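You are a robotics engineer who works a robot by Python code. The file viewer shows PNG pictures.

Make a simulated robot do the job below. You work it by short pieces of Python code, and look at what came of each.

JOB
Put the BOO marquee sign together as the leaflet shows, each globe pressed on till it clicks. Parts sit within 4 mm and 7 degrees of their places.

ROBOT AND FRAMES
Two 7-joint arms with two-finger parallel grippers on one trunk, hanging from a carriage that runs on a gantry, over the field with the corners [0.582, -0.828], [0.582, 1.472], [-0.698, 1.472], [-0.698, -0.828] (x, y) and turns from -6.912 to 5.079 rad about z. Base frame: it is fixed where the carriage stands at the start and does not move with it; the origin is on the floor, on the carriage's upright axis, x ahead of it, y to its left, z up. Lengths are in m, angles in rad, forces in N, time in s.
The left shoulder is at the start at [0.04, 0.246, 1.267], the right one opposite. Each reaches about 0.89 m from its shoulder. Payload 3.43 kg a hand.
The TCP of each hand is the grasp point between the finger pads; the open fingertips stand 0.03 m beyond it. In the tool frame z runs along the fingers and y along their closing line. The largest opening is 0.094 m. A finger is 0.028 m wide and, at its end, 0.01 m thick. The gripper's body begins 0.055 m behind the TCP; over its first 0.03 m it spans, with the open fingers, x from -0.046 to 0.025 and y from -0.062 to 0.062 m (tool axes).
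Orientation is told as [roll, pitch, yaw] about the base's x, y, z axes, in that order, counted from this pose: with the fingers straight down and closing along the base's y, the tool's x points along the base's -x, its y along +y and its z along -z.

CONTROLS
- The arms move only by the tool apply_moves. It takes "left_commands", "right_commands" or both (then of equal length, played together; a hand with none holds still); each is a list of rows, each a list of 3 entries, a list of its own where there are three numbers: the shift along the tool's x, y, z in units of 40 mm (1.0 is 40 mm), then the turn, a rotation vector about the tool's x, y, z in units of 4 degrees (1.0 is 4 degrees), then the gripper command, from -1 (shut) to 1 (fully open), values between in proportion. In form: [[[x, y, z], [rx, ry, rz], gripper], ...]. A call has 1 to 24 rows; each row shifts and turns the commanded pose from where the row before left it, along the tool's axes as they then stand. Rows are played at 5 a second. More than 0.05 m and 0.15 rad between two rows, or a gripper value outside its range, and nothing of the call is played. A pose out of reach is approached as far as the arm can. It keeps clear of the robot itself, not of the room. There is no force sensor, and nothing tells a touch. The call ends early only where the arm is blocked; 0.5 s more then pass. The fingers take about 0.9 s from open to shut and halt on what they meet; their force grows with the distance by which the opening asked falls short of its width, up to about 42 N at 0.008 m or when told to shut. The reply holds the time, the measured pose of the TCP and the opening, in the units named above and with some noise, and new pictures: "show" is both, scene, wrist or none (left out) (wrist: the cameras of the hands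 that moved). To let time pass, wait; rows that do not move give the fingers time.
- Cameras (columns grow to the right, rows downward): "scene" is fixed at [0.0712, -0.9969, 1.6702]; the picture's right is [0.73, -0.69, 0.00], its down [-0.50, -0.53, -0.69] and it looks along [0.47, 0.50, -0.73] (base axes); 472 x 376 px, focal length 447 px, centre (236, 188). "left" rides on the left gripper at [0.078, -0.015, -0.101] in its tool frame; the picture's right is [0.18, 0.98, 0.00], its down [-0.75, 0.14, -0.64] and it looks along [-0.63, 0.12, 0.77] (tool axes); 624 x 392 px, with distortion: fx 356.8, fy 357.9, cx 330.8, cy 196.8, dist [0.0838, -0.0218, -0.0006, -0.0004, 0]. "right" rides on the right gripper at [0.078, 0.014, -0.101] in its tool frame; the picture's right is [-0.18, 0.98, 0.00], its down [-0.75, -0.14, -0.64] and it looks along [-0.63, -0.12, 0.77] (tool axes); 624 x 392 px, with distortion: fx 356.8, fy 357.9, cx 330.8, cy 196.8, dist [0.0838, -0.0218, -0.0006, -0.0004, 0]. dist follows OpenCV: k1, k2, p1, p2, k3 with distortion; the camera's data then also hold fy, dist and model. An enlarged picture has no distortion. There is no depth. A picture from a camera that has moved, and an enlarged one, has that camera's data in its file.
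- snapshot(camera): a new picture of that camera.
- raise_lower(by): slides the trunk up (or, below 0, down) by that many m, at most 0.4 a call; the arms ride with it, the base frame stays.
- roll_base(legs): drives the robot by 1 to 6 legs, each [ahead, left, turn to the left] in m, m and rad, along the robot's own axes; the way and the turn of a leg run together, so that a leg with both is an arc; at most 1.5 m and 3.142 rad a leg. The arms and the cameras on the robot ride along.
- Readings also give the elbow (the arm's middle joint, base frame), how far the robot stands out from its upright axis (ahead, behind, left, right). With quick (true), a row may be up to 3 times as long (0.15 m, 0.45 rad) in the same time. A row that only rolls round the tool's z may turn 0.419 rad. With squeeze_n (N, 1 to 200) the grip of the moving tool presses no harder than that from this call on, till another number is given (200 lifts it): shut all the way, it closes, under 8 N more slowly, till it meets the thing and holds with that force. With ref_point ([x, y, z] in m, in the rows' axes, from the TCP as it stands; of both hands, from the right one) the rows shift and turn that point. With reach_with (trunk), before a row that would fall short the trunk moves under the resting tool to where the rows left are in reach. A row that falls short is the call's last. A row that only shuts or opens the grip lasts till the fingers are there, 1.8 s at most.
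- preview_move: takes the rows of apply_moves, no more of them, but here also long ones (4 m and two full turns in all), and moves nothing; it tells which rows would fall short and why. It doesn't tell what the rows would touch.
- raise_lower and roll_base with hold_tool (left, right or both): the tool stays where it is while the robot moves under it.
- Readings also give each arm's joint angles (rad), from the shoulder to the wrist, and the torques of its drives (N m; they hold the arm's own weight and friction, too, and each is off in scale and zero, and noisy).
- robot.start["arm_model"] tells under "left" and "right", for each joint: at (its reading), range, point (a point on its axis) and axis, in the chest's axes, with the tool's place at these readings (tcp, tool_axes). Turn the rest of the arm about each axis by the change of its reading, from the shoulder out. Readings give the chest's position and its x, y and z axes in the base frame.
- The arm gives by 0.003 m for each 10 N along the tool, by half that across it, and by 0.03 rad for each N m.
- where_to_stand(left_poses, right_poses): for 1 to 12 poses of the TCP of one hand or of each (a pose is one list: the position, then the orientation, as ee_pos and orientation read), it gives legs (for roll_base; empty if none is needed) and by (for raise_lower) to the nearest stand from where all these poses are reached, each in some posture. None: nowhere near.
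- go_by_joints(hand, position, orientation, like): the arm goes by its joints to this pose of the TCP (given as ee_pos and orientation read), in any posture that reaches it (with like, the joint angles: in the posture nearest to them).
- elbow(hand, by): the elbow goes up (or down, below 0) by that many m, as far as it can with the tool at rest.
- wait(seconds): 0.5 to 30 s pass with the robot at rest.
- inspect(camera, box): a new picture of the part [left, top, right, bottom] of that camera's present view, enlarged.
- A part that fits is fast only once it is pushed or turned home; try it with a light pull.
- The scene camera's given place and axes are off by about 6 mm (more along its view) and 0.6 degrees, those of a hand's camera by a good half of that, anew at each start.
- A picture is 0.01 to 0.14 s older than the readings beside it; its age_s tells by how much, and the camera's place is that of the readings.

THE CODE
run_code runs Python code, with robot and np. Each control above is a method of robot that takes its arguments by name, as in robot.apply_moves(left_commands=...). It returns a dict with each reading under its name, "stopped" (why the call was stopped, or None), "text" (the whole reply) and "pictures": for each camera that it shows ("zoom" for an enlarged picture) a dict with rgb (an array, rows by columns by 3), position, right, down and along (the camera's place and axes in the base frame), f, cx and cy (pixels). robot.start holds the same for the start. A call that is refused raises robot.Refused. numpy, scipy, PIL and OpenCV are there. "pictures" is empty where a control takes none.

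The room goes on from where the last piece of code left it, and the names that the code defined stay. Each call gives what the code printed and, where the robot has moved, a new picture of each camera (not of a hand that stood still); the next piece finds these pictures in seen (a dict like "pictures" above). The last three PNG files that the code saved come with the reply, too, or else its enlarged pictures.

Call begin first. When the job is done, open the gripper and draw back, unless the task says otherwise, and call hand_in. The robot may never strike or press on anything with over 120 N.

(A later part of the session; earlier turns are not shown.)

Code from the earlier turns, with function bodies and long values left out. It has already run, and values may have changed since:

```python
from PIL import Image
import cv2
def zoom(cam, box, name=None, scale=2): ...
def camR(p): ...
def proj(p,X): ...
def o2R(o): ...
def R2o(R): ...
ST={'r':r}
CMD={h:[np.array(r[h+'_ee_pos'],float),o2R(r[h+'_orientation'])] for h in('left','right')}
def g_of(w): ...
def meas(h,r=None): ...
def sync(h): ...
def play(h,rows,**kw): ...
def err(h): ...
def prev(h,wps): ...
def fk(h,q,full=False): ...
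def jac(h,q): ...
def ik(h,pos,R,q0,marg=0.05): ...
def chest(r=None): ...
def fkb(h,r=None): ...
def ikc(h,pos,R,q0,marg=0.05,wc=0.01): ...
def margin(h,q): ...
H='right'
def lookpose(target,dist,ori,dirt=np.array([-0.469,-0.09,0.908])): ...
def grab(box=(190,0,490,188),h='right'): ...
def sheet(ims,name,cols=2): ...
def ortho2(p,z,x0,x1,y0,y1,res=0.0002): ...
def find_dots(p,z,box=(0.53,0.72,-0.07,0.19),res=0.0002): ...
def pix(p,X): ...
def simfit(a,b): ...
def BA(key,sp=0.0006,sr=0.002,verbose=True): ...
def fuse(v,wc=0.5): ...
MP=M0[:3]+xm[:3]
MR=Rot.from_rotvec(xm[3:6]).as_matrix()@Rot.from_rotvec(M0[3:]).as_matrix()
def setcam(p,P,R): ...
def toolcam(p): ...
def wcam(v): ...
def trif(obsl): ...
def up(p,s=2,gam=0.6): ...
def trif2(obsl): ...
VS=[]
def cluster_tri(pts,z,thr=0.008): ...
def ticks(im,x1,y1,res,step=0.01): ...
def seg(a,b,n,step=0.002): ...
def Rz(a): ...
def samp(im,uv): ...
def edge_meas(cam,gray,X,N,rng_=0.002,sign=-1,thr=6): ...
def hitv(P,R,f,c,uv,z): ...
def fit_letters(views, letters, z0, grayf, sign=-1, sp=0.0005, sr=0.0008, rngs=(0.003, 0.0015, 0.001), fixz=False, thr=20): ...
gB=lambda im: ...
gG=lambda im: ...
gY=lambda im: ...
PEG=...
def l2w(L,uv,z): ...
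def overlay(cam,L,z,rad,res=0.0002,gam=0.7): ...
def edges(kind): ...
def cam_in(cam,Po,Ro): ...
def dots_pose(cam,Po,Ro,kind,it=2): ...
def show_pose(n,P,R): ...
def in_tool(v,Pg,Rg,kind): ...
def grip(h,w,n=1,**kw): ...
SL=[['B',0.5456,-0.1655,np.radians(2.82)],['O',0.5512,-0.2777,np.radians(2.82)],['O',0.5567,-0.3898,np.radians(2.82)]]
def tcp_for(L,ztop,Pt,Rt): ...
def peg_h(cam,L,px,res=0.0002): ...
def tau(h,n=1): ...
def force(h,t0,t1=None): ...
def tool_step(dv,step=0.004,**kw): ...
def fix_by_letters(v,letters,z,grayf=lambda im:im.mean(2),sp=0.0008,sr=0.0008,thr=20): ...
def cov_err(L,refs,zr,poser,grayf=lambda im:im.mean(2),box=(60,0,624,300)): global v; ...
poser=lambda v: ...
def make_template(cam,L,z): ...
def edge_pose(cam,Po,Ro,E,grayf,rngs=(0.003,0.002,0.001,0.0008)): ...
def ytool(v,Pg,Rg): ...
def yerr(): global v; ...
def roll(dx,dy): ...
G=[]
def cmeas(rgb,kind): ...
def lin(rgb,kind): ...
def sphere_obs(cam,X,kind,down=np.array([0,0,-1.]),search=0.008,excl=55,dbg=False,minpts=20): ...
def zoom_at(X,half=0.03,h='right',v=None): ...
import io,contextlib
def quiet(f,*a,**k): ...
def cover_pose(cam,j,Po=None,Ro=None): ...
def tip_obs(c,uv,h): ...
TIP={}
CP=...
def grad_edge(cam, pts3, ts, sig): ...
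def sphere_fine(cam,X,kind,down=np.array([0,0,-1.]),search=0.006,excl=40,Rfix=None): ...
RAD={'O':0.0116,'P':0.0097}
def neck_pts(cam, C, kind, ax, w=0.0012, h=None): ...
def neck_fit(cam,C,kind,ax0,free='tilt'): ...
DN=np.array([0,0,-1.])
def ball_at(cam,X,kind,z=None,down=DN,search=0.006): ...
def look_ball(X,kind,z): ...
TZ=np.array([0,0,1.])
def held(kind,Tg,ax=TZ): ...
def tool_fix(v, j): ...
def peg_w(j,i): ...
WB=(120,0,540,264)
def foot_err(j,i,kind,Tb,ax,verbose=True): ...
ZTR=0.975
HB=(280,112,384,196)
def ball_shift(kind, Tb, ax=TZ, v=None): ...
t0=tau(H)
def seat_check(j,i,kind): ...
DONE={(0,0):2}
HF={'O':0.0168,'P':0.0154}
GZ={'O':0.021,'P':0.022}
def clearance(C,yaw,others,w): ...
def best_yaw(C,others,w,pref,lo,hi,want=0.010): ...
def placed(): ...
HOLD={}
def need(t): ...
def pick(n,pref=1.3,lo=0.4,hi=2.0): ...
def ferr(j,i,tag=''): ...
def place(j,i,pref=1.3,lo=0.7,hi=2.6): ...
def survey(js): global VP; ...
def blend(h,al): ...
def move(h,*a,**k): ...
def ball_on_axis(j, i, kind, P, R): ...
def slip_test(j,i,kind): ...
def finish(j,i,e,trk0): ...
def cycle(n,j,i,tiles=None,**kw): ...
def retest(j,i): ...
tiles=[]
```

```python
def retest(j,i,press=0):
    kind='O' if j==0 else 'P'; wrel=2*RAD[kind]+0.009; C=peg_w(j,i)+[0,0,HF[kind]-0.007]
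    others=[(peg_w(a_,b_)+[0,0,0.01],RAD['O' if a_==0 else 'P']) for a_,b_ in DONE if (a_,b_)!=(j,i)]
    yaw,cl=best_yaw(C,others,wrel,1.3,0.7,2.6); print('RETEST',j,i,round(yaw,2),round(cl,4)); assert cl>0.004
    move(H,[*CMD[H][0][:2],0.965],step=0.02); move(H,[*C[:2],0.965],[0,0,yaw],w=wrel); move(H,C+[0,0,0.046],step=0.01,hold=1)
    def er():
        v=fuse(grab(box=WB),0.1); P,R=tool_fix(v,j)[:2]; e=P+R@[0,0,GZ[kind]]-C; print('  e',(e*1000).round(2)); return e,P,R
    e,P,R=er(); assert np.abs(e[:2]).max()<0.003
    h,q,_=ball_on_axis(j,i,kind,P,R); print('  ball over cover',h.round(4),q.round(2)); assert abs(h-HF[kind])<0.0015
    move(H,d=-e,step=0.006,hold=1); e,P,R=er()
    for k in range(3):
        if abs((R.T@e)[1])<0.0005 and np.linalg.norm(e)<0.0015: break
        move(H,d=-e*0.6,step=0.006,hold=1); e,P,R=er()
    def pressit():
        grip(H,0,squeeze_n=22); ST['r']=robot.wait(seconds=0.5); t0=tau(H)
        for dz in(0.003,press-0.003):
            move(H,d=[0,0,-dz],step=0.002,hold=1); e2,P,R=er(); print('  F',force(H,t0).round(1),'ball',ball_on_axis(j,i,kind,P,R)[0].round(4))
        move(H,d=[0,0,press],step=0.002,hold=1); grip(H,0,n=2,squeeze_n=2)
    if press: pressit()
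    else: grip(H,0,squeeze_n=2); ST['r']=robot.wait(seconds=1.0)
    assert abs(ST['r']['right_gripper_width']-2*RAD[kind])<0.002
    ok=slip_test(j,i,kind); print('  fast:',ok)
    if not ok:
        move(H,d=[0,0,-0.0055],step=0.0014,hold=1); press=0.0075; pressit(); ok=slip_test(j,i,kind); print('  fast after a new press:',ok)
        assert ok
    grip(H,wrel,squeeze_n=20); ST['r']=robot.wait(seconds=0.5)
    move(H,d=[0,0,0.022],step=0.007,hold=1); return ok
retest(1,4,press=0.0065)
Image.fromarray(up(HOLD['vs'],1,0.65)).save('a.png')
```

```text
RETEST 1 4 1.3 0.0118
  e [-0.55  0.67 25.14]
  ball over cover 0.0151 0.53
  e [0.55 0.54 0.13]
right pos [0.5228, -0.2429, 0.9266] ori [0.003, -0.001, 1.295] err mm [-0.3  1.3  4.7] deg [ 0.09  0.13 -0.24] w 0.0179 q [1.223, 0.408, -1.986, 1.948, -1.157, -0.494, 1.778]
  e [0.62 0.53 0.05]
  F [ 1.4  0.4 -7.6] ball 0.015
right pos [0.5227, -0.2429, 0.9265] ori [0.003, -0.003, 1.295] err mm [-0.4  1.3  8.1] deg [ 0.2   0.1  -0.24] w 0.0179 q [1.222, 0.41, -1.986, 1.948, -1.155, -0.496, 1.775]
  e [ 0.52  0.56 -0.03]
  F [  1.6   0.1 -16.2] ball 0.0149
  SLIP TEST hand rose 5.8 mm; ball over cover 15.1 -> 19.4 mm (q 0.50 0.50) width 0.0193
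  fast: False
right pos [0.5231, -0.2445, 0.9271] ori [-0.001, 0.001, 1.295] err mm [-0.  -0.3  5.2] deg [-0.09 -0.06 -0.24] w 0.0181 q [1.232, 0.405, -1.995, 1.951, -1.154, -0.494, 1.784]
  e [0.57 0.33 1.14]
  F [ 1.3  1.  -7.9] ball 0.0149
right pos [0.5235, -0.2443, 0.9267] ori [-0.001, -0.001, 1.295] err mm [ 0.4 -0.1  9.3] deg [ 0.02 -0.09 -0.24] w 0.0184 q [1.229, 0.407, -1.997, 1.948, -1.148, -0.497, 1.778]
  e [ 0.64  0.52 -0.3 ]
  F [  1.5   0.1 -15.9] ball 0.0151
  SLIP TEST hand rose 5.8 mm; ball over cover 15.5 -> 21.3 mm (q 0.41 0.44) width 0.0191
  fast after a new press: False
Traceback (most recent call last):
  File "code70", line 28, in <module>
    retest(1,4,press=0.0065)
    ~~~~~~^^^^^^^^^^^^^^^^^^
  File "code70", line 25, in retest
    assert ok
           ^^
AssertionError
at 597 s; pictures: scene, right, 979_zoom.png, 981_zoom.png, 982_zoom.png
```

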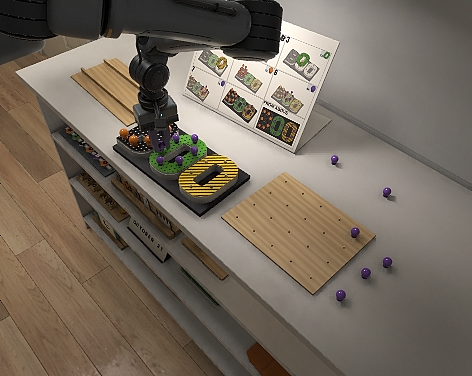

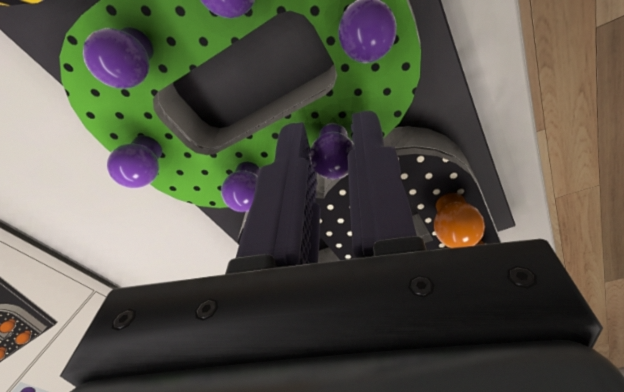

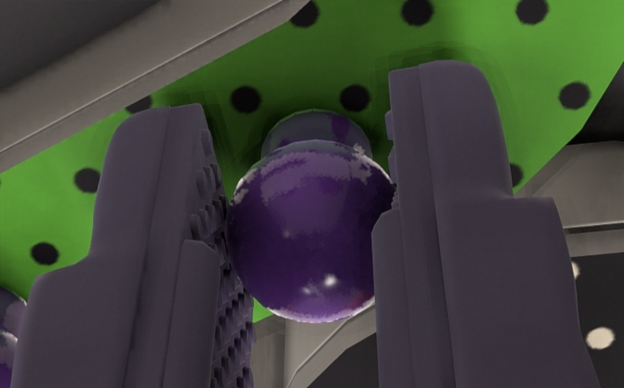

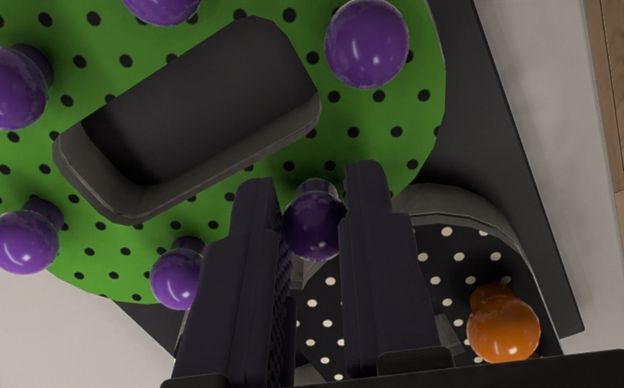

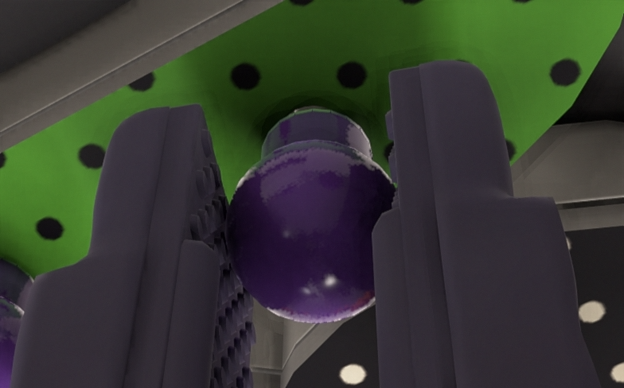

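```python
j,i,kind=1,4,'P'; C=peg_w(j,i)+[0,0,0.015-0.007]
def st(tag=''):
    v=fuse(grab(box=WB),0.1); P,R=tool_fix(v,j)[:2]; e=P+R@[0,0,0.021]-C; h,q,vb=ball_on_axis(j,i,kind,P,R)
    print('%-7s'%tag,'hand',(e*1000).round(2),'trk',((P-CMD[H][0])*1000).round(1),'F',force(H,t0).round(1),'ball',(h*1000).round(1),'w',ST['r']['right_gripper_width']); return e,P,R,vb
def mv(d,**k):
    with contextlib.redirect_stdout(io.StringIO()): move(H,d=d,step=0.002,hold=1,**k)
t0=tau(H)
mv([0,0,-0.0052]); st('lowered')
grip(H,0.027,squeeze_n=20); ST['r']=robot.wait(seconds=0.5); e,P,R,vb=st('open')
for k in range(4):
    if np.linalg.norm(e[:2])<0.0003 and abs(e[2])<0.001: break
    mv(-e*0.6); e,P,R,vb=st('align')
vo=vb
t0=tau(H)
grip(H,0,squeeze_n=30); ST['r']=robot.wait(seconds=0.5); st('grip')
for k in range(4): mv([0,0,-0.0017]); e,P,R,vb=st('press')
mv([0,0,0.0058]); st('eased')
for k in range(6): mv([0,0,0.0006]); st('pull')
sheet([up(vo,1,0.65),up(vb,1,0.65)],'a.png')
```

```text
lowered hand [0.52 0.35 2.12] trk [-0.1  1.   1.6] F [-0.4 -0.1  0.3] ball 16.0 w 0.0192
open    hand [0.52 0.35 2.1 ] trk [-0.1  1.   1.5] F [-0.5 -0.2  0.6] ball 14.6 w 0.0271
align   hand [0.56 0.3  1.04] trk [0.3 1.2 1.7] F [-0.4  0.5 -0.5] ball 14.7 w 0.0271
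align   hand [-0.3  -0.47 -0.13] trk [-0.2  0.6  1.2] F [-0.6 -0.2  0.2] ball 14.7 w 0.0271
align   hand [-0.17 -0.4  -0.08] trk [-0.3  0.4  1.2] F [-0.3 -0.6  1.4] ball 14.7 w 0.0271
align   hand [ 0.48  0.35 -0.  ] trk [0.3 0.9 1.2] F [-0.2  0.3  0.5] ball 14.7 w 0.0271
grip    hand [ 0.25  0.51 -0.03] trk [0.  1.1 1.2] F [-0.4 -0.7 -0.1] ball 14.6 w 0.0182
press   hand [ 0.25  0.5  -0.02] trk [0.  1.1 2.9] F [ 0.1  0.2 -3.3] ball 14.6 w 0.0182
press   hand [ 0.27  0.52 -0.07] trk [0.1 1.1 4.5] F [ 0.8  0.2 -7.5] ball 14.5 w 0.0182
press   hand [ 0.28  0.53 -0.05] trk [0.1 1.1 6.2] F [  2.3   1.9 -17.2] ball 14.6 w 0.0182
press   hand [ 0.28  0.54 -0.05] trk [0.1 1.1 7.9] F [  2.2   1.  -16.7] ball 14.6 w 0.0182
eased   hand [-0.2   0.64  0.24] trk [-0.4  1.2  2.4] F [ 1.  -0.6 -3.6] ball 14.8 w 0.0182
pull    hand [-0.21  0.63  0.26] trk [-0.4  1.2  1.9] F [ 0.2  0.  -3.2] ball 14.8 w 0.0182
pull    hand [-0.21  0.63  0.26] trk [-0.4  1.2  1.3] F [-0.2 -0.8  0.3] ball 14.8 w 0.0182
pull    hand [-0.23  0.61  0.28] trk [-0.5  1.1  0.7] F [-0.6 -0.5  3.1] ball 14.8 w 0.0182
pull    hand [-0.03  0.6   1.42] trk [-0.2  1.1  1.2] F [-0.4  0.  -0.9] ball 16.2 w 0.0182
pull    hand [-0.07  0.66  1.41] trk [-0.3  1.2  0.6] F [-0.3 -0.6  0.6] ball 16.3 w 0.0182
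pull    hand [-0.03  0.66  2.44] trk [-0.3  1.2  1. ] F [-0.1 -1.1  1. ] ball 17.2 w 0.0182
at 611 s; pictures: scene, right, a.png
```

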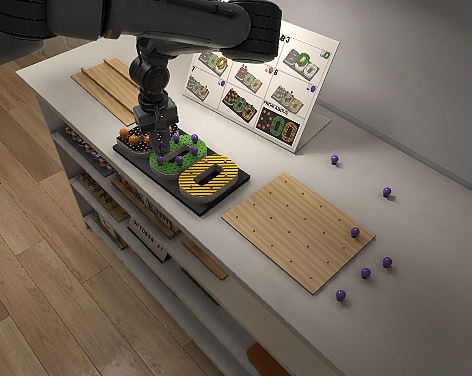

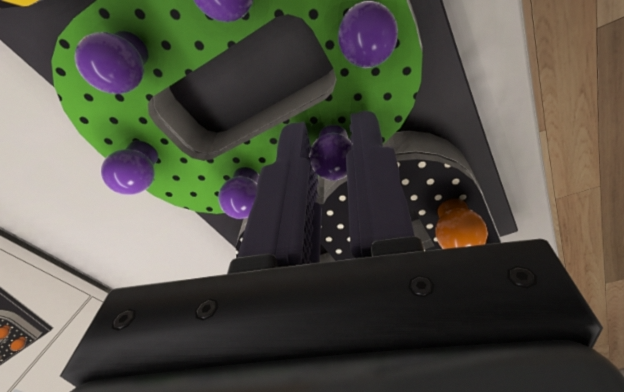

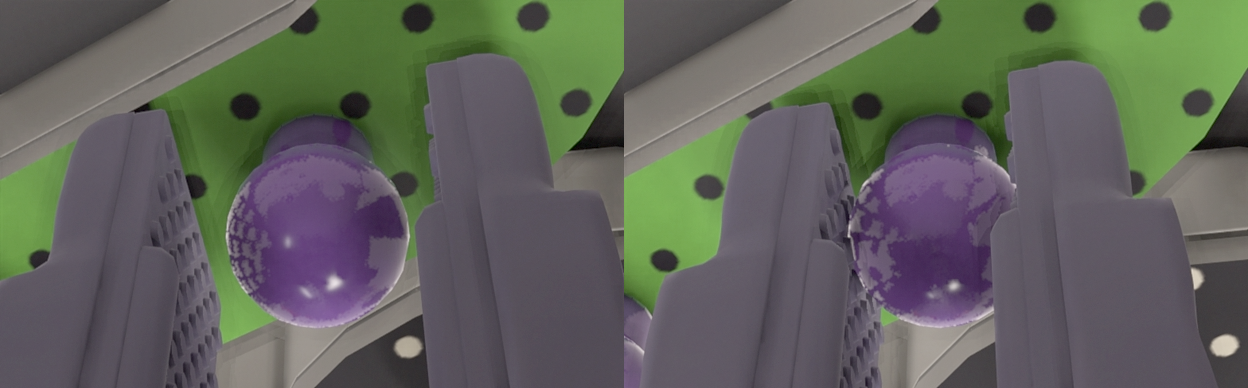

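```python
grip(H,0,squeeze_n=42)
def press_pull(depth,trk0=0.0012):
    e,P,R,vb=st('start'); trk=(P-CMD[H][0])[2]
    mv([0,0,-(e[2]+0.0)-(trk0+0.003-trk)]); st('press')
    n=3
    for k in range(n): mv([0,0,-(depth-0.003)/n]); e,P,R,vb=st('press')
    ST['r']=robot.wait(seconds=0.5); st('held')
    mv([0,0,depth-0.001]); e0,P,R,vb=st('eased')
    for k in range(3): mv([0,0,0.0009]); e,P,R,vb=st('pull')
    return e[2]-e0[2]<0.0004
ok=press_pull(0.0085); print(ok)
if not ok: ok=press_pull(0.011); print(ok)
```

```text
start   hand [0.   0.63 2.4 ] trk [-0.2  1.2  1. ] F [-0.4 -0.4  0.3] ball 17.3 w 0.0178
press   hand [-0.49  0.21 -0.05] trk [-0.7  0.8  4.1] F [ 0.4 -0.5 -7.6] ball 13.9 w 0.0174
press   hand [-0.47  0.23 -0.1 ] trk [-0.7  0.8  5.9] F [  2.2   1.9 -17.1] ball 13.9 w 0.0174
press   hand [-0.45  0.23 -0.09] trk [-0.6  0.8  7.8] F [  2.    1.7 -17.9] ball 13.9 w 0.0174
press   hand [-0.42  0.24 -0.09] trk [-0.6  0.8  9.6] F [  2.5   1.5 -22.3] ball 14.0 w 0.0174
held    hand [-0.42  0.27 -0.11] trk [-0.6  0.8  9.6] F [  3.    1.6 -23.1] ball 14.0 w 0.0174
eased   hand [-0.43  0.27 -0.03] trk [-0.6  0.8  2.2] F [-0.2 -0.3 -1.9] ball 14.1 w 0.0174
pull    hand [-0.48  0.2   0.11] trk [-0.7  0.7  1.4] F [-0.  -0.4 -0.9] ball 14.1 w 0.0174
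pull    hand [-0.42  0.19  1.32] trk [-0.6  0.7  1.7] F [-0.3 -1.4  1.7] ball 15.5 w 0.0174
pull    hand [-0.37  0.18  1.25] trk [-0.6  0.7  0.7] F [-0.3 -0.5  0.1] ball 14.8 w 0.0174
False
start   hand [-0.37  0.18  1.25] trk [-0.6  0.7  0.8] F [-0.3 -0.5  0.1] ball 14.9 w 0.0174
press   hand [-0.28  0.19 -0.08] trk [-0.5  0.8  4.1] F [ 1.3  0.  -9.3] ball 13.7 w 0.0174
press   hand [-0.25  0.19 -0.11] trk [-0.4  0.7  6.8] F [  1.4   0.8 -12.7] ball 13.7 w 0.0174
press   hand [-0.21  0.21 -0.11] trk [-0.4  0.8  9.4] F [  2.7   1.7 -22.6] ball 13.7 w 0.0174
press   hand [-0.17  0.23 -0.14] trk [-0.3  0.8 12.1] F [  3.8   1.9 -26.8] ball 13.8 w 0.0174
held    hand [-0.15  0.26 -0.16] trk [-0.3  0.8 12. ] F [  3.6   1.7 -27.2] ball 13.8 w 0.0174
eased   hand [-0.28  0.41 -0.08] trk [-0.5  1.   2.1] F [-0.5  0.3 -3.6] ball 14.0 w 0.0174
pull    hand [-0.41  0.33  0.18] trk [-0.6  0.9  1.5] F [ 0.1 -0.5 -0.2] ball 14.6 w 0.0174
pull    hand [-0.26  0.33  1.47] trk [-0.5  0.9  1.9] F [-0.2 -1.5  1.4] ball 15.5 w 0.0174
pull    hand [-0.25  0.28  1.4 ] trk [-0.5  0.8  0.9] F [-0.5 -0.1 -0.9] ball 15.3 w 0.0174
False
at 624 s; pictures: scene, 1096_zoom.png, 1098_zoom.png, 1099_zoom.png
```

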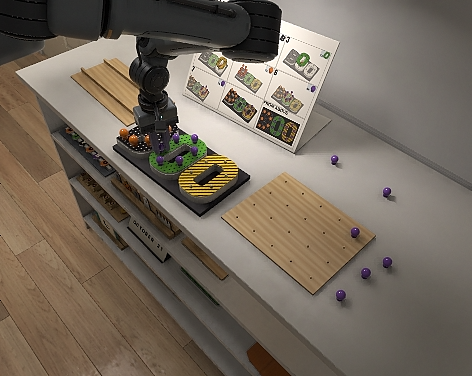

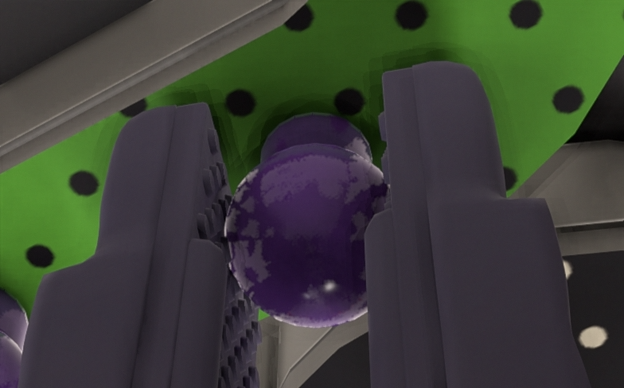

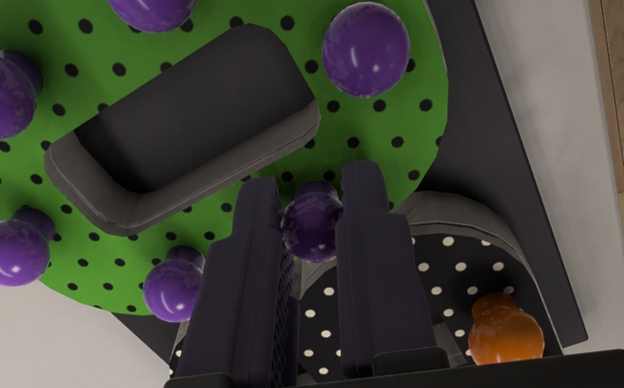

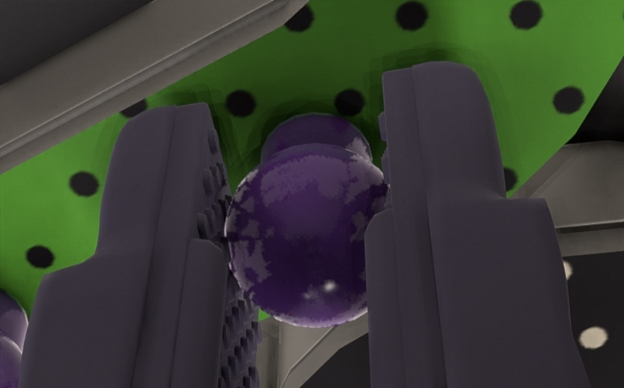

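```python
mv([0,0,-0.001]); grip(H,0.028,squeeze_n=20); ST['r']=robot.wait(seconds=0.5); e,P,R,vb=st('open')
mv(-e*[0.6,0.6,1]+[0,0,0.001]); e,P,R,vb=st('align')
v=fuse(grab(box=HB),0.1); v['fus']=(P,R); Xz,o=ball_at(wcam(v),C,'P',z=CP[1][0][2]+0.0152); print((Xz-C)*1000,o['n'],neck_fit(wcam(v),Xz,'P',DN)); T=R.T@(Xz-P); print(T*1000)
grip(H,0,squeeze_n=20); ST['r']=robot.wait(seconds=0.5); st('grip')
move(H,d=[0,0,0.008],step=0.002); move(H,d=[0,0,0.022],step=0.006,hold=1)
Tg=np.array([T[0],0,T[2]]); s,q,vb=ball_shift('P',Tg); Tb=Tg+[s/1000,0,0]; nf=neck_fit(toolcam(vb['p']),Tb,'P',TZ); print(Tb*1000,q,nf)
vz=zoom_at(peg_w(1,4)-[0,0,0.003],0.02); z1=zoom('scene',[125,105,204,168])
sheet([up(v,1,0.65),up(vb,1,0.65),up(vz,1,0.65),up(z1,1,0.7)],'a.png')
```

```text
open    hand [-0.84 -0.44  0.8 ] trk [-1.1  0.1  1.3] F [-0.4 -0.7  0.4] ball 13.4 w 0.0276
align   hand [-0.15  0.36  0.84] trk [-0.9  0.6  1.1] F [-0.  -0.4  0.6] ball 13.5 w 0.0276
[-0.3584 -0.9275  0.2   ] 19 (array([-0.0113,  0.0007, -0.9999]), 0.0155, 44, 54)
[ 1.2985 -0.1456 21.6392]
grip    hand [-0.06  0.31  0.87] trk [-0.8  0.6  1.2] F [-0.6 -0.7  0.5] ball 13.3 w 0.0181
[ 0.7485  0.     21.6392] 0.4825974968265564 (array([ 0.0163, -0.0148,  0.9998]), 0.0155, 35, 54)
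at 630 s; pictures: scene, right, a.png
```

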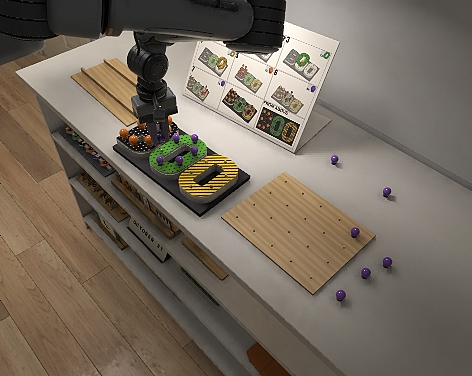

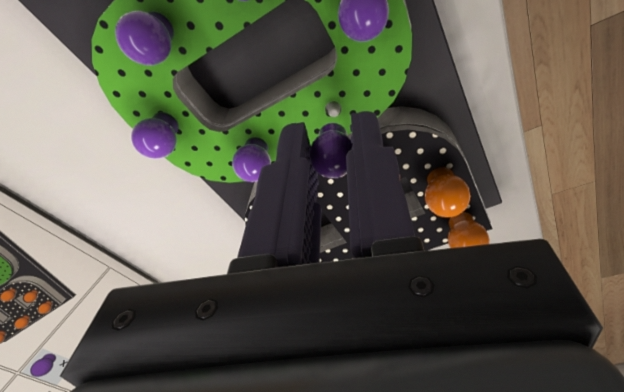

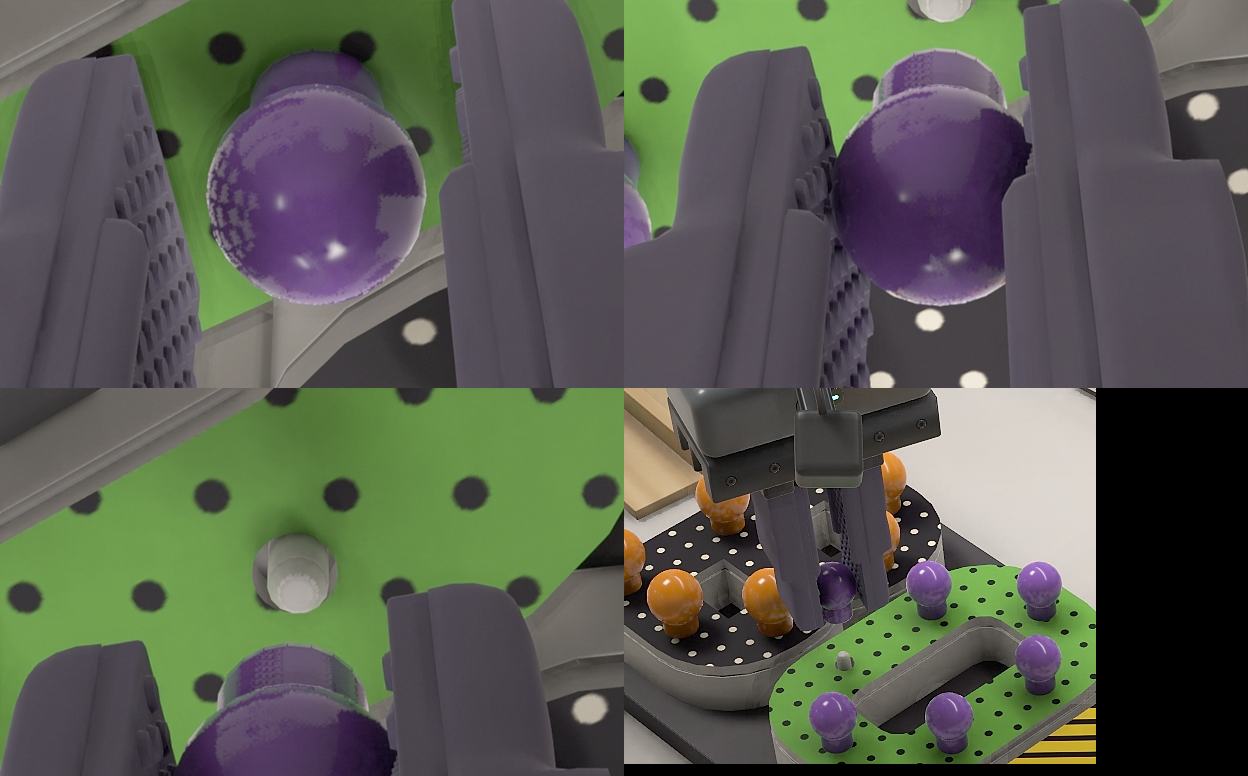

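```python
v=fuse(grab(box=WB),0.1); tf=tool_fix(v,1); print(tf[2:]); vz['fus']=tf[:2]; c=cam_in(wcam(vz),*CP[1])
o,im=tip_obs(c,PEG['O'][4],0.007); X=o[0]+o[1]*(0.007-o[0][2])/o[1][2]; print((X[:2]-PEG['O'][4])*1000,(TIP[1][4,:2]-PEG['O'][4])*1000)
bx=(PEG['O'][4][0]-0.008,PEG['O'][4][0]+0.008,PEG['O'][4][1]-0.008,PEG['O'][4][1]+0.008)
im0=np.ascontiguousarray(ortho2(c,0,*bx,0.00004)); cv2.circle(im0,(200,200),int(0.0042/0.00004),(0,255,255),1)
sheet([cv2.resize(im.astype(np.uint8),None,fx=3.3,fy=3.3),im0],'a.png')
```

```text
(np.int64(27), np.float64(0.024141725831197686), array([-0.0006,  0.0004, -0.0002,  0.0001,  0.0003,  0.0035]))
[-0.6276 -0.888 ] [-0.8276 -0.3076]
at 630 s; pictures: a.png
```

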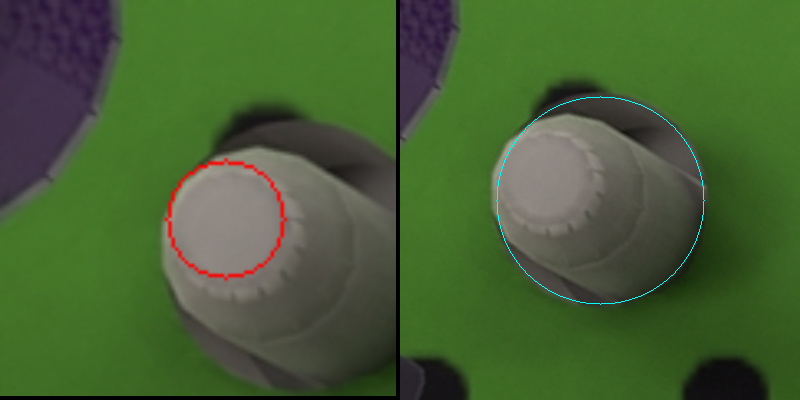

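```python
TIP[1][4,:2]=X[:2]
DONE.pop((1,4)); HOLD.update(n=14,kind='P',Tb=Tb,ax=TZ.copy(),vb=vb)
print(R2o(CMD[H][1]))
try:
    place(1,4,pref=1.45,lo=1.45,hi=1.46)
finally:
    sheet([up(HOLD[k],0.8,0.65) for k in('vp','vs')],'a.png')
```

```text
[ 0.0004 -0.0002  1.2993]
PLACE 1 4 yaw 1.45 clear 0.0144
  hover  foot-tip [-0.8   0.71  7.15] n 21 0.03 corr [-0.3  0.5 -0. ] trk [-0.8  0.6  0.2] F [0. 0. 0.]
  align  foot-tip [ 0.49 -0.02  2.49] n 21 0.04 corr [ 0.2 -0.1 -0.1] trk [-0.1  0.5  0.5] F [ 0.2  2.  -2.2]
  slip on the way -0.15
  enter  foot-tip [-0.04  0.73  0.8 ] n 19 0.05 corr [0.1 1.1 0.6] trk [-0.4  1.2  1.2] F [-0.1 -1.9  1.1]
  enter  foot-tip [-0.31  0.33 -1.58] n 20 0.03 corr [ 0.2  0.4 -0.1] trk [-0.7  1.2  1.2] F [-0.1 -1.4  0.1]
  enter  foot-tip [ 0.12 -0.02 -3.93] n 18 0.03 corr [ 0.7 -0.  -0.2] trk [-0.4  1.   1.3] F [ 0.  -2.5  2. ]
right pos [0.5228, -0.2422, 0.9252] ori [0.001, 0.0, 1.447] err mm [-0.6  2.1  5.1] deg [-0.    0.12 -0.12] w 0.0181 q [1.265, 0.386, -2.04, 1.951, -1.117, -0.475, 1.649]
  press  foot-tip [-0.08  0.15 -7.07] n 18 0.03 corr [-0.2 -0.1  0.3] trk [-0.5  1.2  5.4] F [ 1.9 -0.3 -9.4]
  slip 0.75
  SLIP TEST hand rose 6.0 mm; ball over cover 14.8 -> 17.8 mm (q 0.53 0.51) width 0.0193
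Traceback (most recent call last):
  File "code75", line 5, in <module>
    place(1,4,pref=1.45,lo=1.45,hi=1.46)
    ~~~~~^^^^^^^^^^^^^^^^^^^^^^^^^^^^^^^
  File "code60", line 66, in place
    finish(j,i,e,trk0)
    ~~~~~~^^^^^^^^^^^^
  File "code67", line 25, in finish
    assert slip_test(j,i,kind),'not fast'
           ~~~~~~~~~^^^^^^^^^^
AssertionError: not fast
at 640 s; pictures: scene, right, a.png
```

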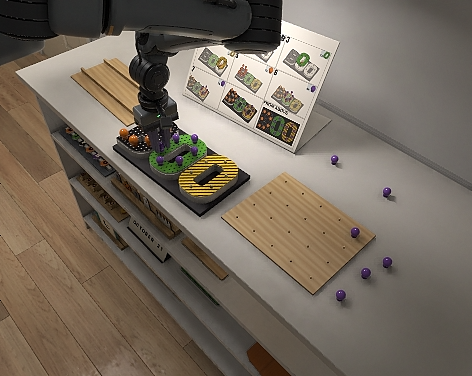

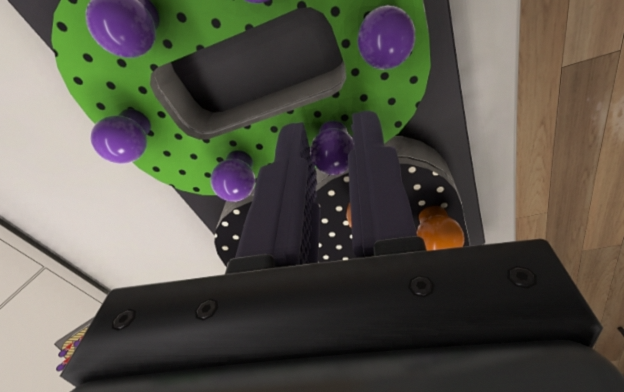

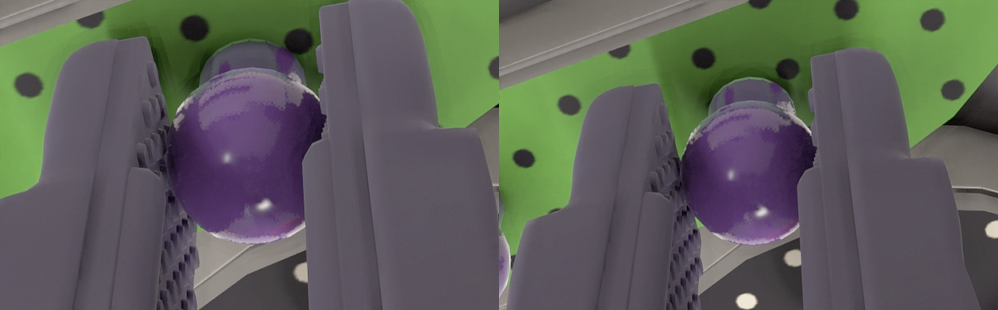

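```python
j,i,kind=1,4,'P'; C=peg_w(j,i)+[0,0,0.015-0.007]
mv([0,0,-0.003]); grip(H,0.028,squeeze_n=20); ST['r']=robot.wait(seconds=0.5); e,P,R,vb=st('open')
for k in range(3):
    mv(-e*[0.7,0.7,1]); e,P,R,vb=st('align')
    if np.linalg.norm(e[:2])<0.0004: break
t0=tau(H); grip(H,0,squeeze_n=20); ST['r']=robot.wait(seconds=1); e,P,R,vb=st('grip'); tk0=(P-CMD[H][0])[2]
def press2(depth,twist=0):
    e,P,R,vb=st('start'); trk=(P-CMD[H][0])[2]
    mv([0,0,-e[2]-(tk0+depth-trk)]); st('press')
    if twist:
        with contextlib.redirect_stdout(io.StringIO()): move(H,ori=Rz(twist)@CMD[H][1],rstep=0.03,hold=1)
        st('twist')
    mv([0,0,depth-0.0005]); e0,P,R,vb=st('eased')
    for k in range(3): mv([0,0,0.0008]); e,P,R,vb=st('pull')
    return e[2]-e0[2]<0.0004
ok=press2(0.005); print(ok)
if not ok: ok=press2(0.005,0.35); print(ok)
```

```text
open    hand [0.11 0.3  4.19] trk [-0.4  0.5  1.2] F [-0.  -0.7  0.3] ball 14.3 w 0.0282
align   hand [0.68 0.39 0.17] trk [0.2 0.8 1.4] F [-0.3  0.1 -1.1] ball 14.4 w 0.0282
align   hand [-0.06 -0.34  0.11] trk [-0.1  0.4  1.5] F [-0.6 -1.2  0.6] ball 14.4 w 0.0282
grip    hand [-0.47  0.19 -0.81] trk [-0.5  0.9  0.6] F [ 0.5  0.5 -0.1] ball 14.6 w 0.0183
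start   hand [-0.47  0.19 -0.81] trk [-0.5  0.9  0.6] F [ 0.5  0.5 -0.1] ball 14.6 w 0.0183
press   hand [-0.44  0.21 -0.84] trk [-0.4  0.9  4.7] F [  2.    1.9 -11.4] ball 14.6 w 0.0183
eased   hand [-0.41  0.2  -0.55] trk [-0.4  0.9  0.5] F [ 0.6  0.1 -0.5] ball 14.9 w 0.0183
pull    hand [-0.41  0.19 -0.54] trk [-0.4  0.9 -0.3] F [0.3 0.6 1.7] ball 14.9 w 0.0183
pull    hand [-0.36  0.22  1.71] trk [-0.4  0.9  1.2] F [ 0.7 -0.2  1. ] ball 17.2 w 0.0183
pull    hand [-0.39  0.19  2.64] trk [-0.4  0.9  1.3] F [ 0.3 -0.2  0.8] ball 18.1 w 0.0183
False
start   hand [-0.38  0.19  2.65] trk [-0.4  0.9  1.3] F [ 0.3 -0.2  0.8] ball 18.1 w 0.0183
press   hand [-0.04  0.2  -0.85] trk [-0.   0.9  4.7] F [  2.3   2.4 -13.3] ball 14.8 w 0.0183
twist   hand [ 0.03  0.5  -0.98] trk [0.  1.2 4. ] F [  2.2   0.9 -11.1] ball 14.9 w 0.0183
eased   hand [-0.18  0.5   0.09] trk [-0.2  1.2  0.5] F [ 1.  -0.1  0.5] ball 16.1 w 0.0183
pull    hand [-0.14  0.51  1.46] trk [-0.2  1.2  1.1] F [ 0.8 -0.2  0.5] ball 17.6 w 0.0183
pull    hand [-0.05  0.43  1.41] trk [-0.1  1.1  0.2] F [ 0.9  0.9 -1.2] ball 17.3 w 0.0183
pull    hand [-0.89 -0.22  2.47] trk [-1.   0.5  0.5] F [ 1.3  0.6 -0.7] ball 18.0 w 0.0183
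False
at 656 s; pictures: scene, right, 1194_zoom.png, 1196_zoom.png, 1197_zoom.png
```

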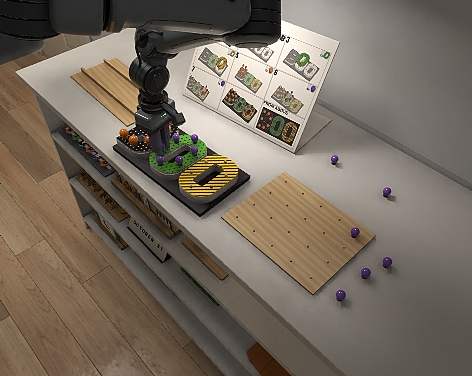

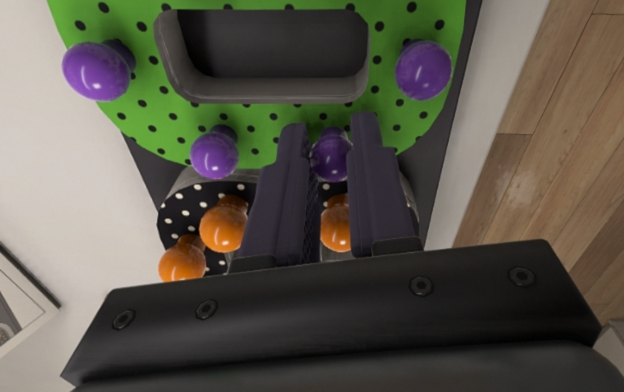

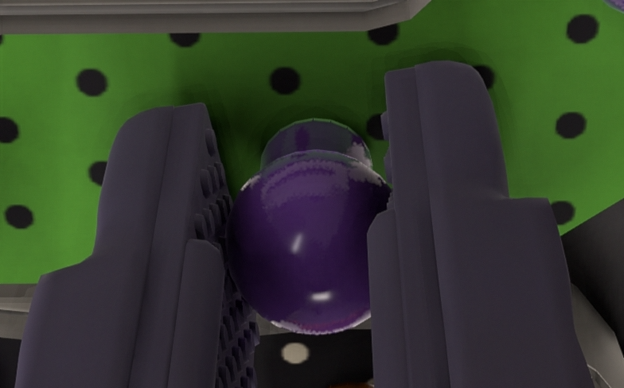

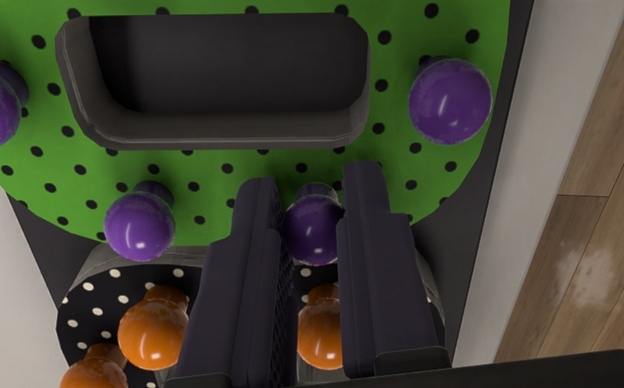

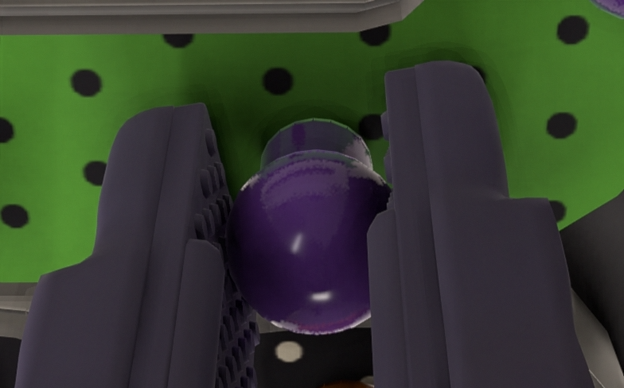

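```python
e,P,R,vb=st('now'); zb=0.021-0.0009   # ball's place along the tool, from the seat depth
move(H,d=[0,0,0.006],step=0.002); move(H,[*CMD[H][0][:2],ZTR],step=0.012)
X14=np.array([0.48,-0.617,0.865])
move(H,[*X14[:2],ZTR],[0,0,1.3]); move(H,X14+[0,0,0.04],step=0.015,hold=1)
s,q,vb=ball_shift('P',np.array([0,0,zb])); print(s,q,neck_fit(toolcam(vb['p']),np.array([s/1000,0,zb]),'P',TZ))
t0=tau(H); off0=err(H)[0][2]
move(H,X14+[0,0,zb+0.004],step=0.004,hold=1); print(meas(H)[0],err(H)[0],force(H,t0)); t0=tau(H)
for k in range(5):
    mv([0,0,-0.0012]); F=force(H,t0); print(meas(H)[0],err(H)[0].round(1),F.round(1))
    if F[2]<-3.5: break
mv([0,0,0.0006]); grip(H,0.034); ST['r']=robot.wait(seconds=0.5)
move(H,d=[0,0,0.03],step=0.006,hold=1)
v,X,T,o=look_ball(X14,'P',0.865); print(X,o['Xs'],o['n']); G[14]['X']=X; G[14]['done']=False
Image.fromarray(up(v,1,0.65)).save('a.png')
```

```text
now     hand [-0.89 -0.22  2.47] trk [-1.   0.5  0.5] F [ 1.3  0.6 -0.7] ball 18.0 w 0.0183
-0.10000000000002368 0.4537187878283798 (array([ 0.0148, -0.0134,  0.9998]), 0.0155, 43, 54)
[ 0.4797 -0.617   0.8903] [-0.3 -0.   1.2] [ 0.7293 -0.6219 -1.2394]
[ 0.4804 -0.6175  0.8886] [ 0.4 -0.5  0.7] [-0.2  0.1 -0.1]
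[ 0.4785 -0.6166  0.8863] [-1.5  0.4 -0.4] [ 0.2  0.2 -0.4]
[ 0.4807 -0.6187  0.8855] [ 0.7 -1.7 -0. ] [-0.1 -0.1 -0.1]
[ 0.4806 -0.6181  0.8844] [ 0.6 -1.1  0.1] [ 0.7 -0.3 -3.8]
[ 0.4809 -0.6171  0.865 ] [ 0.4807 -0.6175  0.866 ] 91
at 669 s; pictures: scene, right, a.png
```

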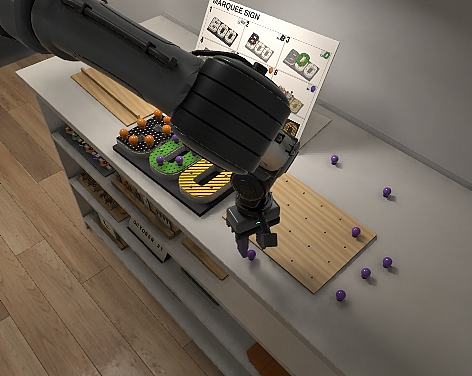

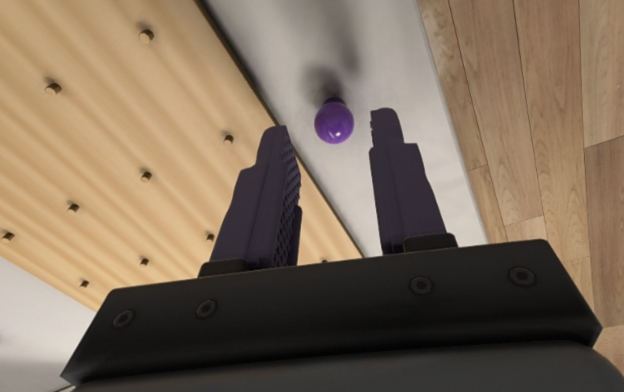

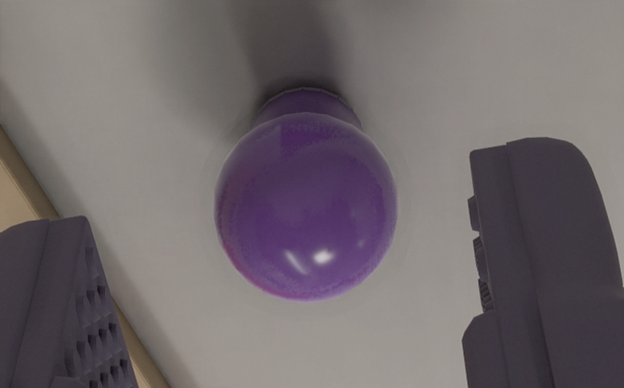

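```python
def remeasure_peg(j,i):
    v=fuse(grab(box=WB),0.1); tf=tool_fix(v,j); vz=zoom_at(peg_w(j,i),0.018); vz['fus']=tf[:2]; c=cam_in(wcam(vz),*CP[j]); uv=PEG[SL[j][0]][i]
    o,im=tip_obs(c,uv,0.007); X=o[0]+o[1]*(0.007-o[0][2])/o[1][2]; print('  peg in cover',((X[:2]-uv)*1000).round(2),'was',((TIP[j][i,:2]-uv)*1000).round(2),'corr',(tf[4][:3]*1000).round(1),np.degrees(tf[4][3:]).round(2))
    HOLD['tip']=cv2.resize(im.astype(np.uint8),(233,233))
    if np.linalg.norm(X[:2]-uv)<0.0016: TIP[j][i,:2]=X[:2]
def place(j,i,pref=1.3,lo=0.7,hi=2.6):
    kind,Tb,ax=HOLD['kind'],HOLD['Tb'],HOLD['ax']; wrel=2*RAD[kind]+0.008
    yaw,cl=best_yaw(peg_w(j,i)+[0,0,0.01],placed(),wrel,pref,lo,hi); print('PLACE',j,i,'yaw',round(yaw,2),'clear',round(cl,4)); assert cl>0.003
    ori=[0,0,yaw]; R=o2R(ori); p=peg_w(j,i)-R@(Tb+ax*HF[kind]); up0=[*CMD[H][0][:2],ZTR]
    need(prev(H,[(up0,R2o(CMD[H][1])),([*p[:2],ZTR],ori),(p-[0,0,0.013],ori)]))
    move(H,up0,step=0.02); move(H,[*p[:2],ZTR],ori); move(H,p+[0,0,0.025],step=0.012,hold=1); remeasure_peg(j,i)
    move(H,p+[0,0,0.007],step=0.009,hold=1); HOLD['t0']=tau(H)
    e,trk,F=ferr(j,i,'hover')
    for k in range(5):
        move(H,d=-(e-[0,0,0.0022])*[.8,.8,1],step=0.004,hold=1); e,trk,F=ferr(j,i,'align')
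        if np.linalg.norm(e[:2])<0.0006 and e[2]<0.004: break
    assert np.linalg.norm(e[:2])<0.001
    s,q,vb=ball_shift(kind,Tb); print('  slip on the way',round(s,2)); assert abs(s)<1.1
    HOLD['t0']=tau(H); trk0=trk[2]; tk=[trk0]
    for k in range(5):
        move(H,d=[-0.5*e[0],-0.5*e[1],-0.0024],step=0.002,hold=1); e,trk,F=ferr(j,i,'enter'); tk.append(trk[2])
        if e[2]<-0.003: break
        if trk[2]-trk0>0.0028 or F[2]<-8: raise RuntimeError('foot is caught on the peg')
    finish(j,i,e,np.median(tk))
def finish(j,i,e,trk0):
    kind,Tb=HOLD['kind'],HOLD['Tb']; wrel=2*RAD[kind]+0.008
    move(H,d=[0,0,-(e[2]+0.007)-0.0048],step=0.002,hold=1); e,trk,F=ferr(j,i,'press')
    if trk[2]-trk0<0.0044:
        move(H,d=[0,0,-(0.005-(trk[2]-trk0))],step=0.002,hold=1); e,trk,F=ferr(j,i,'press')
    s,q,vb=ball_shift(kind,Tb); print('  slip',round(s,2)); HOLD['vp']=vb
    assert e[2]<-0.005 and abs(s)<1.4
    move(H,d=[0,0,trk[2]-trk0],step=0.002,hold=1)
    grip(H,0,n=1,squeeze_n=2); ST['r']=robot.wait(seconds=1.5); print('  width at 2 N',ST['r']['right_gripper_width'])
    assert slip_test(j,i,kind),'not fast'
    e,trk,F=ferr(j,i,'slid')
    r=grip(H,wrel,squeeze_n=20); r=robot.wait(seconds=0.5); ST['r']=r
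    DONE[(j,i)]=HOLD['n']
    move(H,d=[0,0,0.022],step=0.007,hold=1)
    HOLD['vz'],X=seat_check(j,i,kind)
def cycle(n,j,i,tiles=None,**kw):
    pick(n); place(j,i,**kw)
    if tiles is not None: tiles+= [up(HOLD[k],0.6,0.65) for k in('vb','vp','vs','vz')]
tiles=[]
try:
    cycle(11,1,4,tiles)
finally:
    sheet(tiles+[HOLD['tip']],'a.png',4)
```

```text
PICK 11 P [ 0.6886 -0.7349  0.871 ] yaw 1.3 clear 0.0686
  hover [-0.2 -2.4 53.3] 92 [ 0.6907 -0.7353  0.8722]
  low [-0.35  0.05 22.34] 66 [ 0.6911 -0.7355  0.8714]
  held [-0.3   0.   22.34] q 0.41 w 0.0181 neck (array([ 0.0027, -0.0248,  0.9997]), 0.0155, 40, 54)
PLACE 1 4 yaw 1.3 clear 0.0123
  peg in cover [-0.53 -0.99] was [-0.63 -0.89] corr [ 0.4  0.9 -0.3] [0.01 0.06 0.15]
  hover  foot-tip [1.23 0.68 6.86] n 22 0.03 corr [-0.2 -0.  -0.6] trk [ 1.4  0.6 -0.1] F [0. 0. 0.]
  align  foot-tip [-0.05  0.05  2.39] n 22 0.03 corr [-0.2  0.4  0.3] trk [1.1 0.5 0.1] F [ 0.2 -0.1 -0.2]
  slip on the way -0.4
  enter  foot-tip [-0.22 -0.08  0.04] n 21 0.03 corr [0.5 0.3 0.2] trk [0.9 0.4 0.1] F [-0.3  0.8 -0.4]
  enter  foot-tip [ 0.25  0.26 -1.71] n 20 0.02 corr [ 0.2 -0.5  0.1] trk [1.2 0.7 0.7] F [-0.4 -0.1  0.7]
  enter  foot-tip [ 0.34  0.13 -4.52] n 20 0.03 corr [ 0.1  0.2 -0. ] trk [1.4 0.7 0.3] F [-0.1  0.7 -0.8]
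right pos [0.5231, -0.2447, 0.9268] ori [0.002, 0.0, 1.302] err mm [1.7 0.2 5.6] deg [0.03 0.11 0.1 ] w 0.0181 q [1.262, 0.394, -2.032, 1.957, -1.124, -0.475, 1.789]
  press  foot-tip [ 0.58  0.07 -7.31] n 18 0.03 corr [ 0.3  0.  -0.3] trk [1.8 0.6 4.8] F [  1.8   1.5 -13.2]
  slip 0.4
  width at 2 N 0.0192
  SLIP TEST hand rose 5.6 mm; ball over cover 14.8 -> 18.7 mm (q 0.49 0.47) width 0.0193
Traceback (most recent call last):
  File "code78", line 45, in <module>
    cycle(11,1,4,tiles)
    ~~~~~^^^^^^^^^^^^^^
  File "code78", line 41, in cycle
    pick(n); place(j,i,**kw)
             ~~~~~^^^^^^^^^^
  File "code78", line 24, in place
    finish(j,i,e,np.median(tk))
    ~~~~~~^^^^^^^^^^^^^^^^^^^^^
  File "code78", line 34, in finish
    assert slip_test(j,i,kind),'not fast'
           ~~~~~~~~~^^^^^^^^^^
AssertionError: not fast
at 694 s; pictures: scene, right, a.png
```

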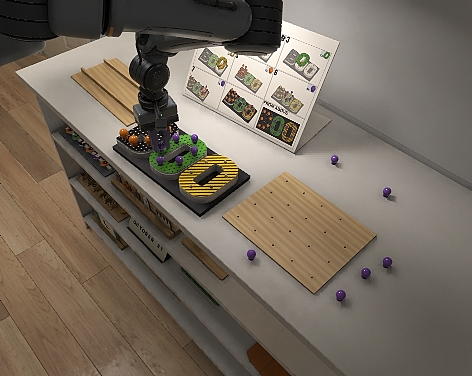

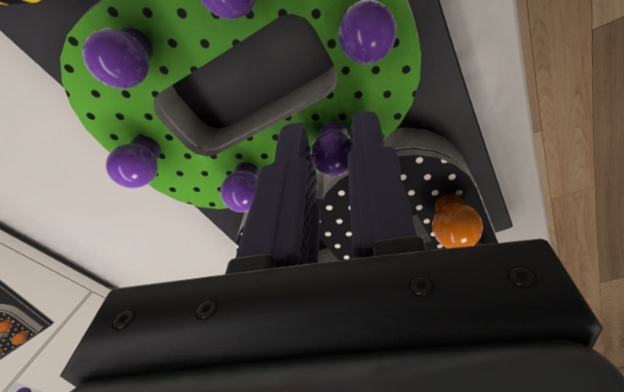

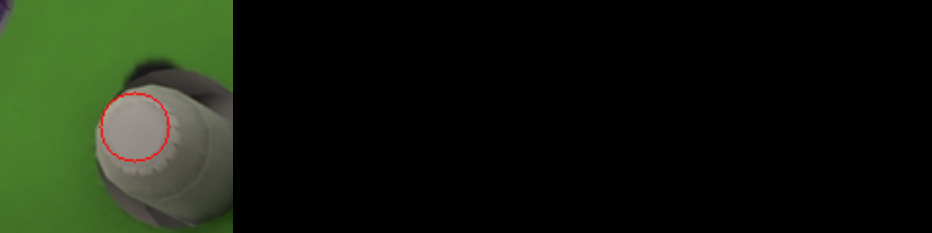

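```python
j,i,kind=1,4,'P'; C=peg_w(j,i)+[0,0,0.015-0.007]
def center(tol=0.00035):
    e,P,R,vb=st('open')
    for k in range(5):
        if abs((R.T@e)[1])<tol and abs((R.T@e)[0])<0.001 and abs(e[2])<0.0012: break
        mv(-e*[0.6,0.6,0.9]); e,P,R,vb=st('align')
    return e,P,R
def light_test(n_=1.0,steps=4):
    global t0
    center(); grip(H,0,squeeze_n=n_); ST['r']=robot.wait(seconds=2); t0=tau(H); st('closed')
    for k in range(steps): mv([0,0,0.0012]); st('lift')
mv([0,0,-0.0033]); grip(H,0.027,squeeze_n=20); ST['r']=robot.wait(seconds=0.5)
print('--- not pressed'); light_test()
mv([0,0,-0.0042]); grip(H,0.027,squeeze_n=20); ST['r']=robot.wait(seconds=0.5)
print('--- pressed'); center(); grip(H,0,squeeze_n=20); ST['r']=robot.wait(seconds=0.7); t0=tau(H); st('grip')
mv([0,0,-0.005]); st('press'); mv([0,0,0.0042]); st('eased'); grip(H,0.027,squeeze_n=20); ST['r']=robot.wait(seconds=0.5)
light_test()
```

```text
--- not pressed
open    hand [ 0.16 -0.52  4.16] trk [1.7 0.2 0.8] F [ 2.2  2.4 18.1] ball 14.5 w 0.0273
align   hand [ 0.15 -0.07 -0.13] trk [1.8 0.3 0.2] F [ 2.   1.8 17.8] ball 14.6 w 0.0273
closed  hand [ 0.06 -0.15 -0.34] trk [ 1.7  0.2 -0. ] F [0. 0. 0.] ball 14.4 w 0.0189
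lift    hand [ 0.09 -0.15  0.69] trk [ 1.8  0.2 -0.2] F [ 0.1 -0.4  0.2] ball 15.5 w 0.0189
lift    hand [-0.49  0.05  2.27] trk [1.2 0.4 0.2] F [-0.  -0.8  1.4] ball 17.4 w 0.0189
lift    hand [-0.47  0.07  3.38] trk [1.2 0.5 0.1] F [ 0.  -0.2 -0. ] ball 18.4 w 0.0189
lift    hand [-0.48  0.11  4.43] trk [ 1.2  0.5 -0. ] F [ 0.1  0.  -0.1] ball 19.5 w 0.0189
--- pressed
open    hand [-0.13 -0.09  0.68] trk [1.5 0.3 0.4] F [-0.1 -0.4  0.3] ball 14.6 w 0.0271
grip    hand [-0.12 -0.1   0.68] trk [1.5 0.3 0.4] F [0. 0. 0.] ball 14.6 w 0.0182
press   hand [-0.1  -0.09  0.67] trk [1.6 0.3 5.4] F [  2.1   0.8 -13.4] ball 14.6 w 0.0182
eased   hand [-0.37  0.04  0.95] trk [1.3 0.4 1.5] F [ 1.1 -0.3 -3. ] ball 15.0 w 0.0182
open    hand [-0.4   0.03 -0.01] trk [1.3 0.4 0.5] F [ 0.1  0.4 -0.4] ball 14.8 w 0.0268
align   hand [-0.35  0.03  0.02] trk [1.1 0.4 0.5] F [ 0.2 -0.1 -0.1] ball 14.8 w 0.0268
align   hand [-0.35  0.03 -0.03] trk [0.9 0.5 0.5] F [ 0.  -0.1  0. ] ball 14.8 w 0.0268
closed  hand [-0.33 -0.26  0.06] trk [0.9 0.2 0.6] F [0. 0. 0.] ball 14.9 w 0.0195
lift    hand [-0.35 -0.19  0.24] trk [ 0.9  0.3 -0.4] F [0.2 1.9 2.3] ball 15.0 w 0.0194
lift    hand [-0.38 -0.02  1.77] trk [ 0.8  0.4 -0.1] F [-1.9 -0.7  6.2] ball 14.8 w 0.0196
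lift    hand [-0.4  -0.01  3.08] trk [0.8 0.4 0. ] F [-2.  -0.4  5.9] ball 14.8 w 0.0196
lift    hand [-0.39  0.02  3.78] trk [ 0.8  0.5 -0.5] F [-1.9 -0.3  5.4] ball 14.7 w 0.0194
at 718 s; pictures: scene, right, 1318_zoom.png, 1320_zoom.png, 1321_zoom.png
```

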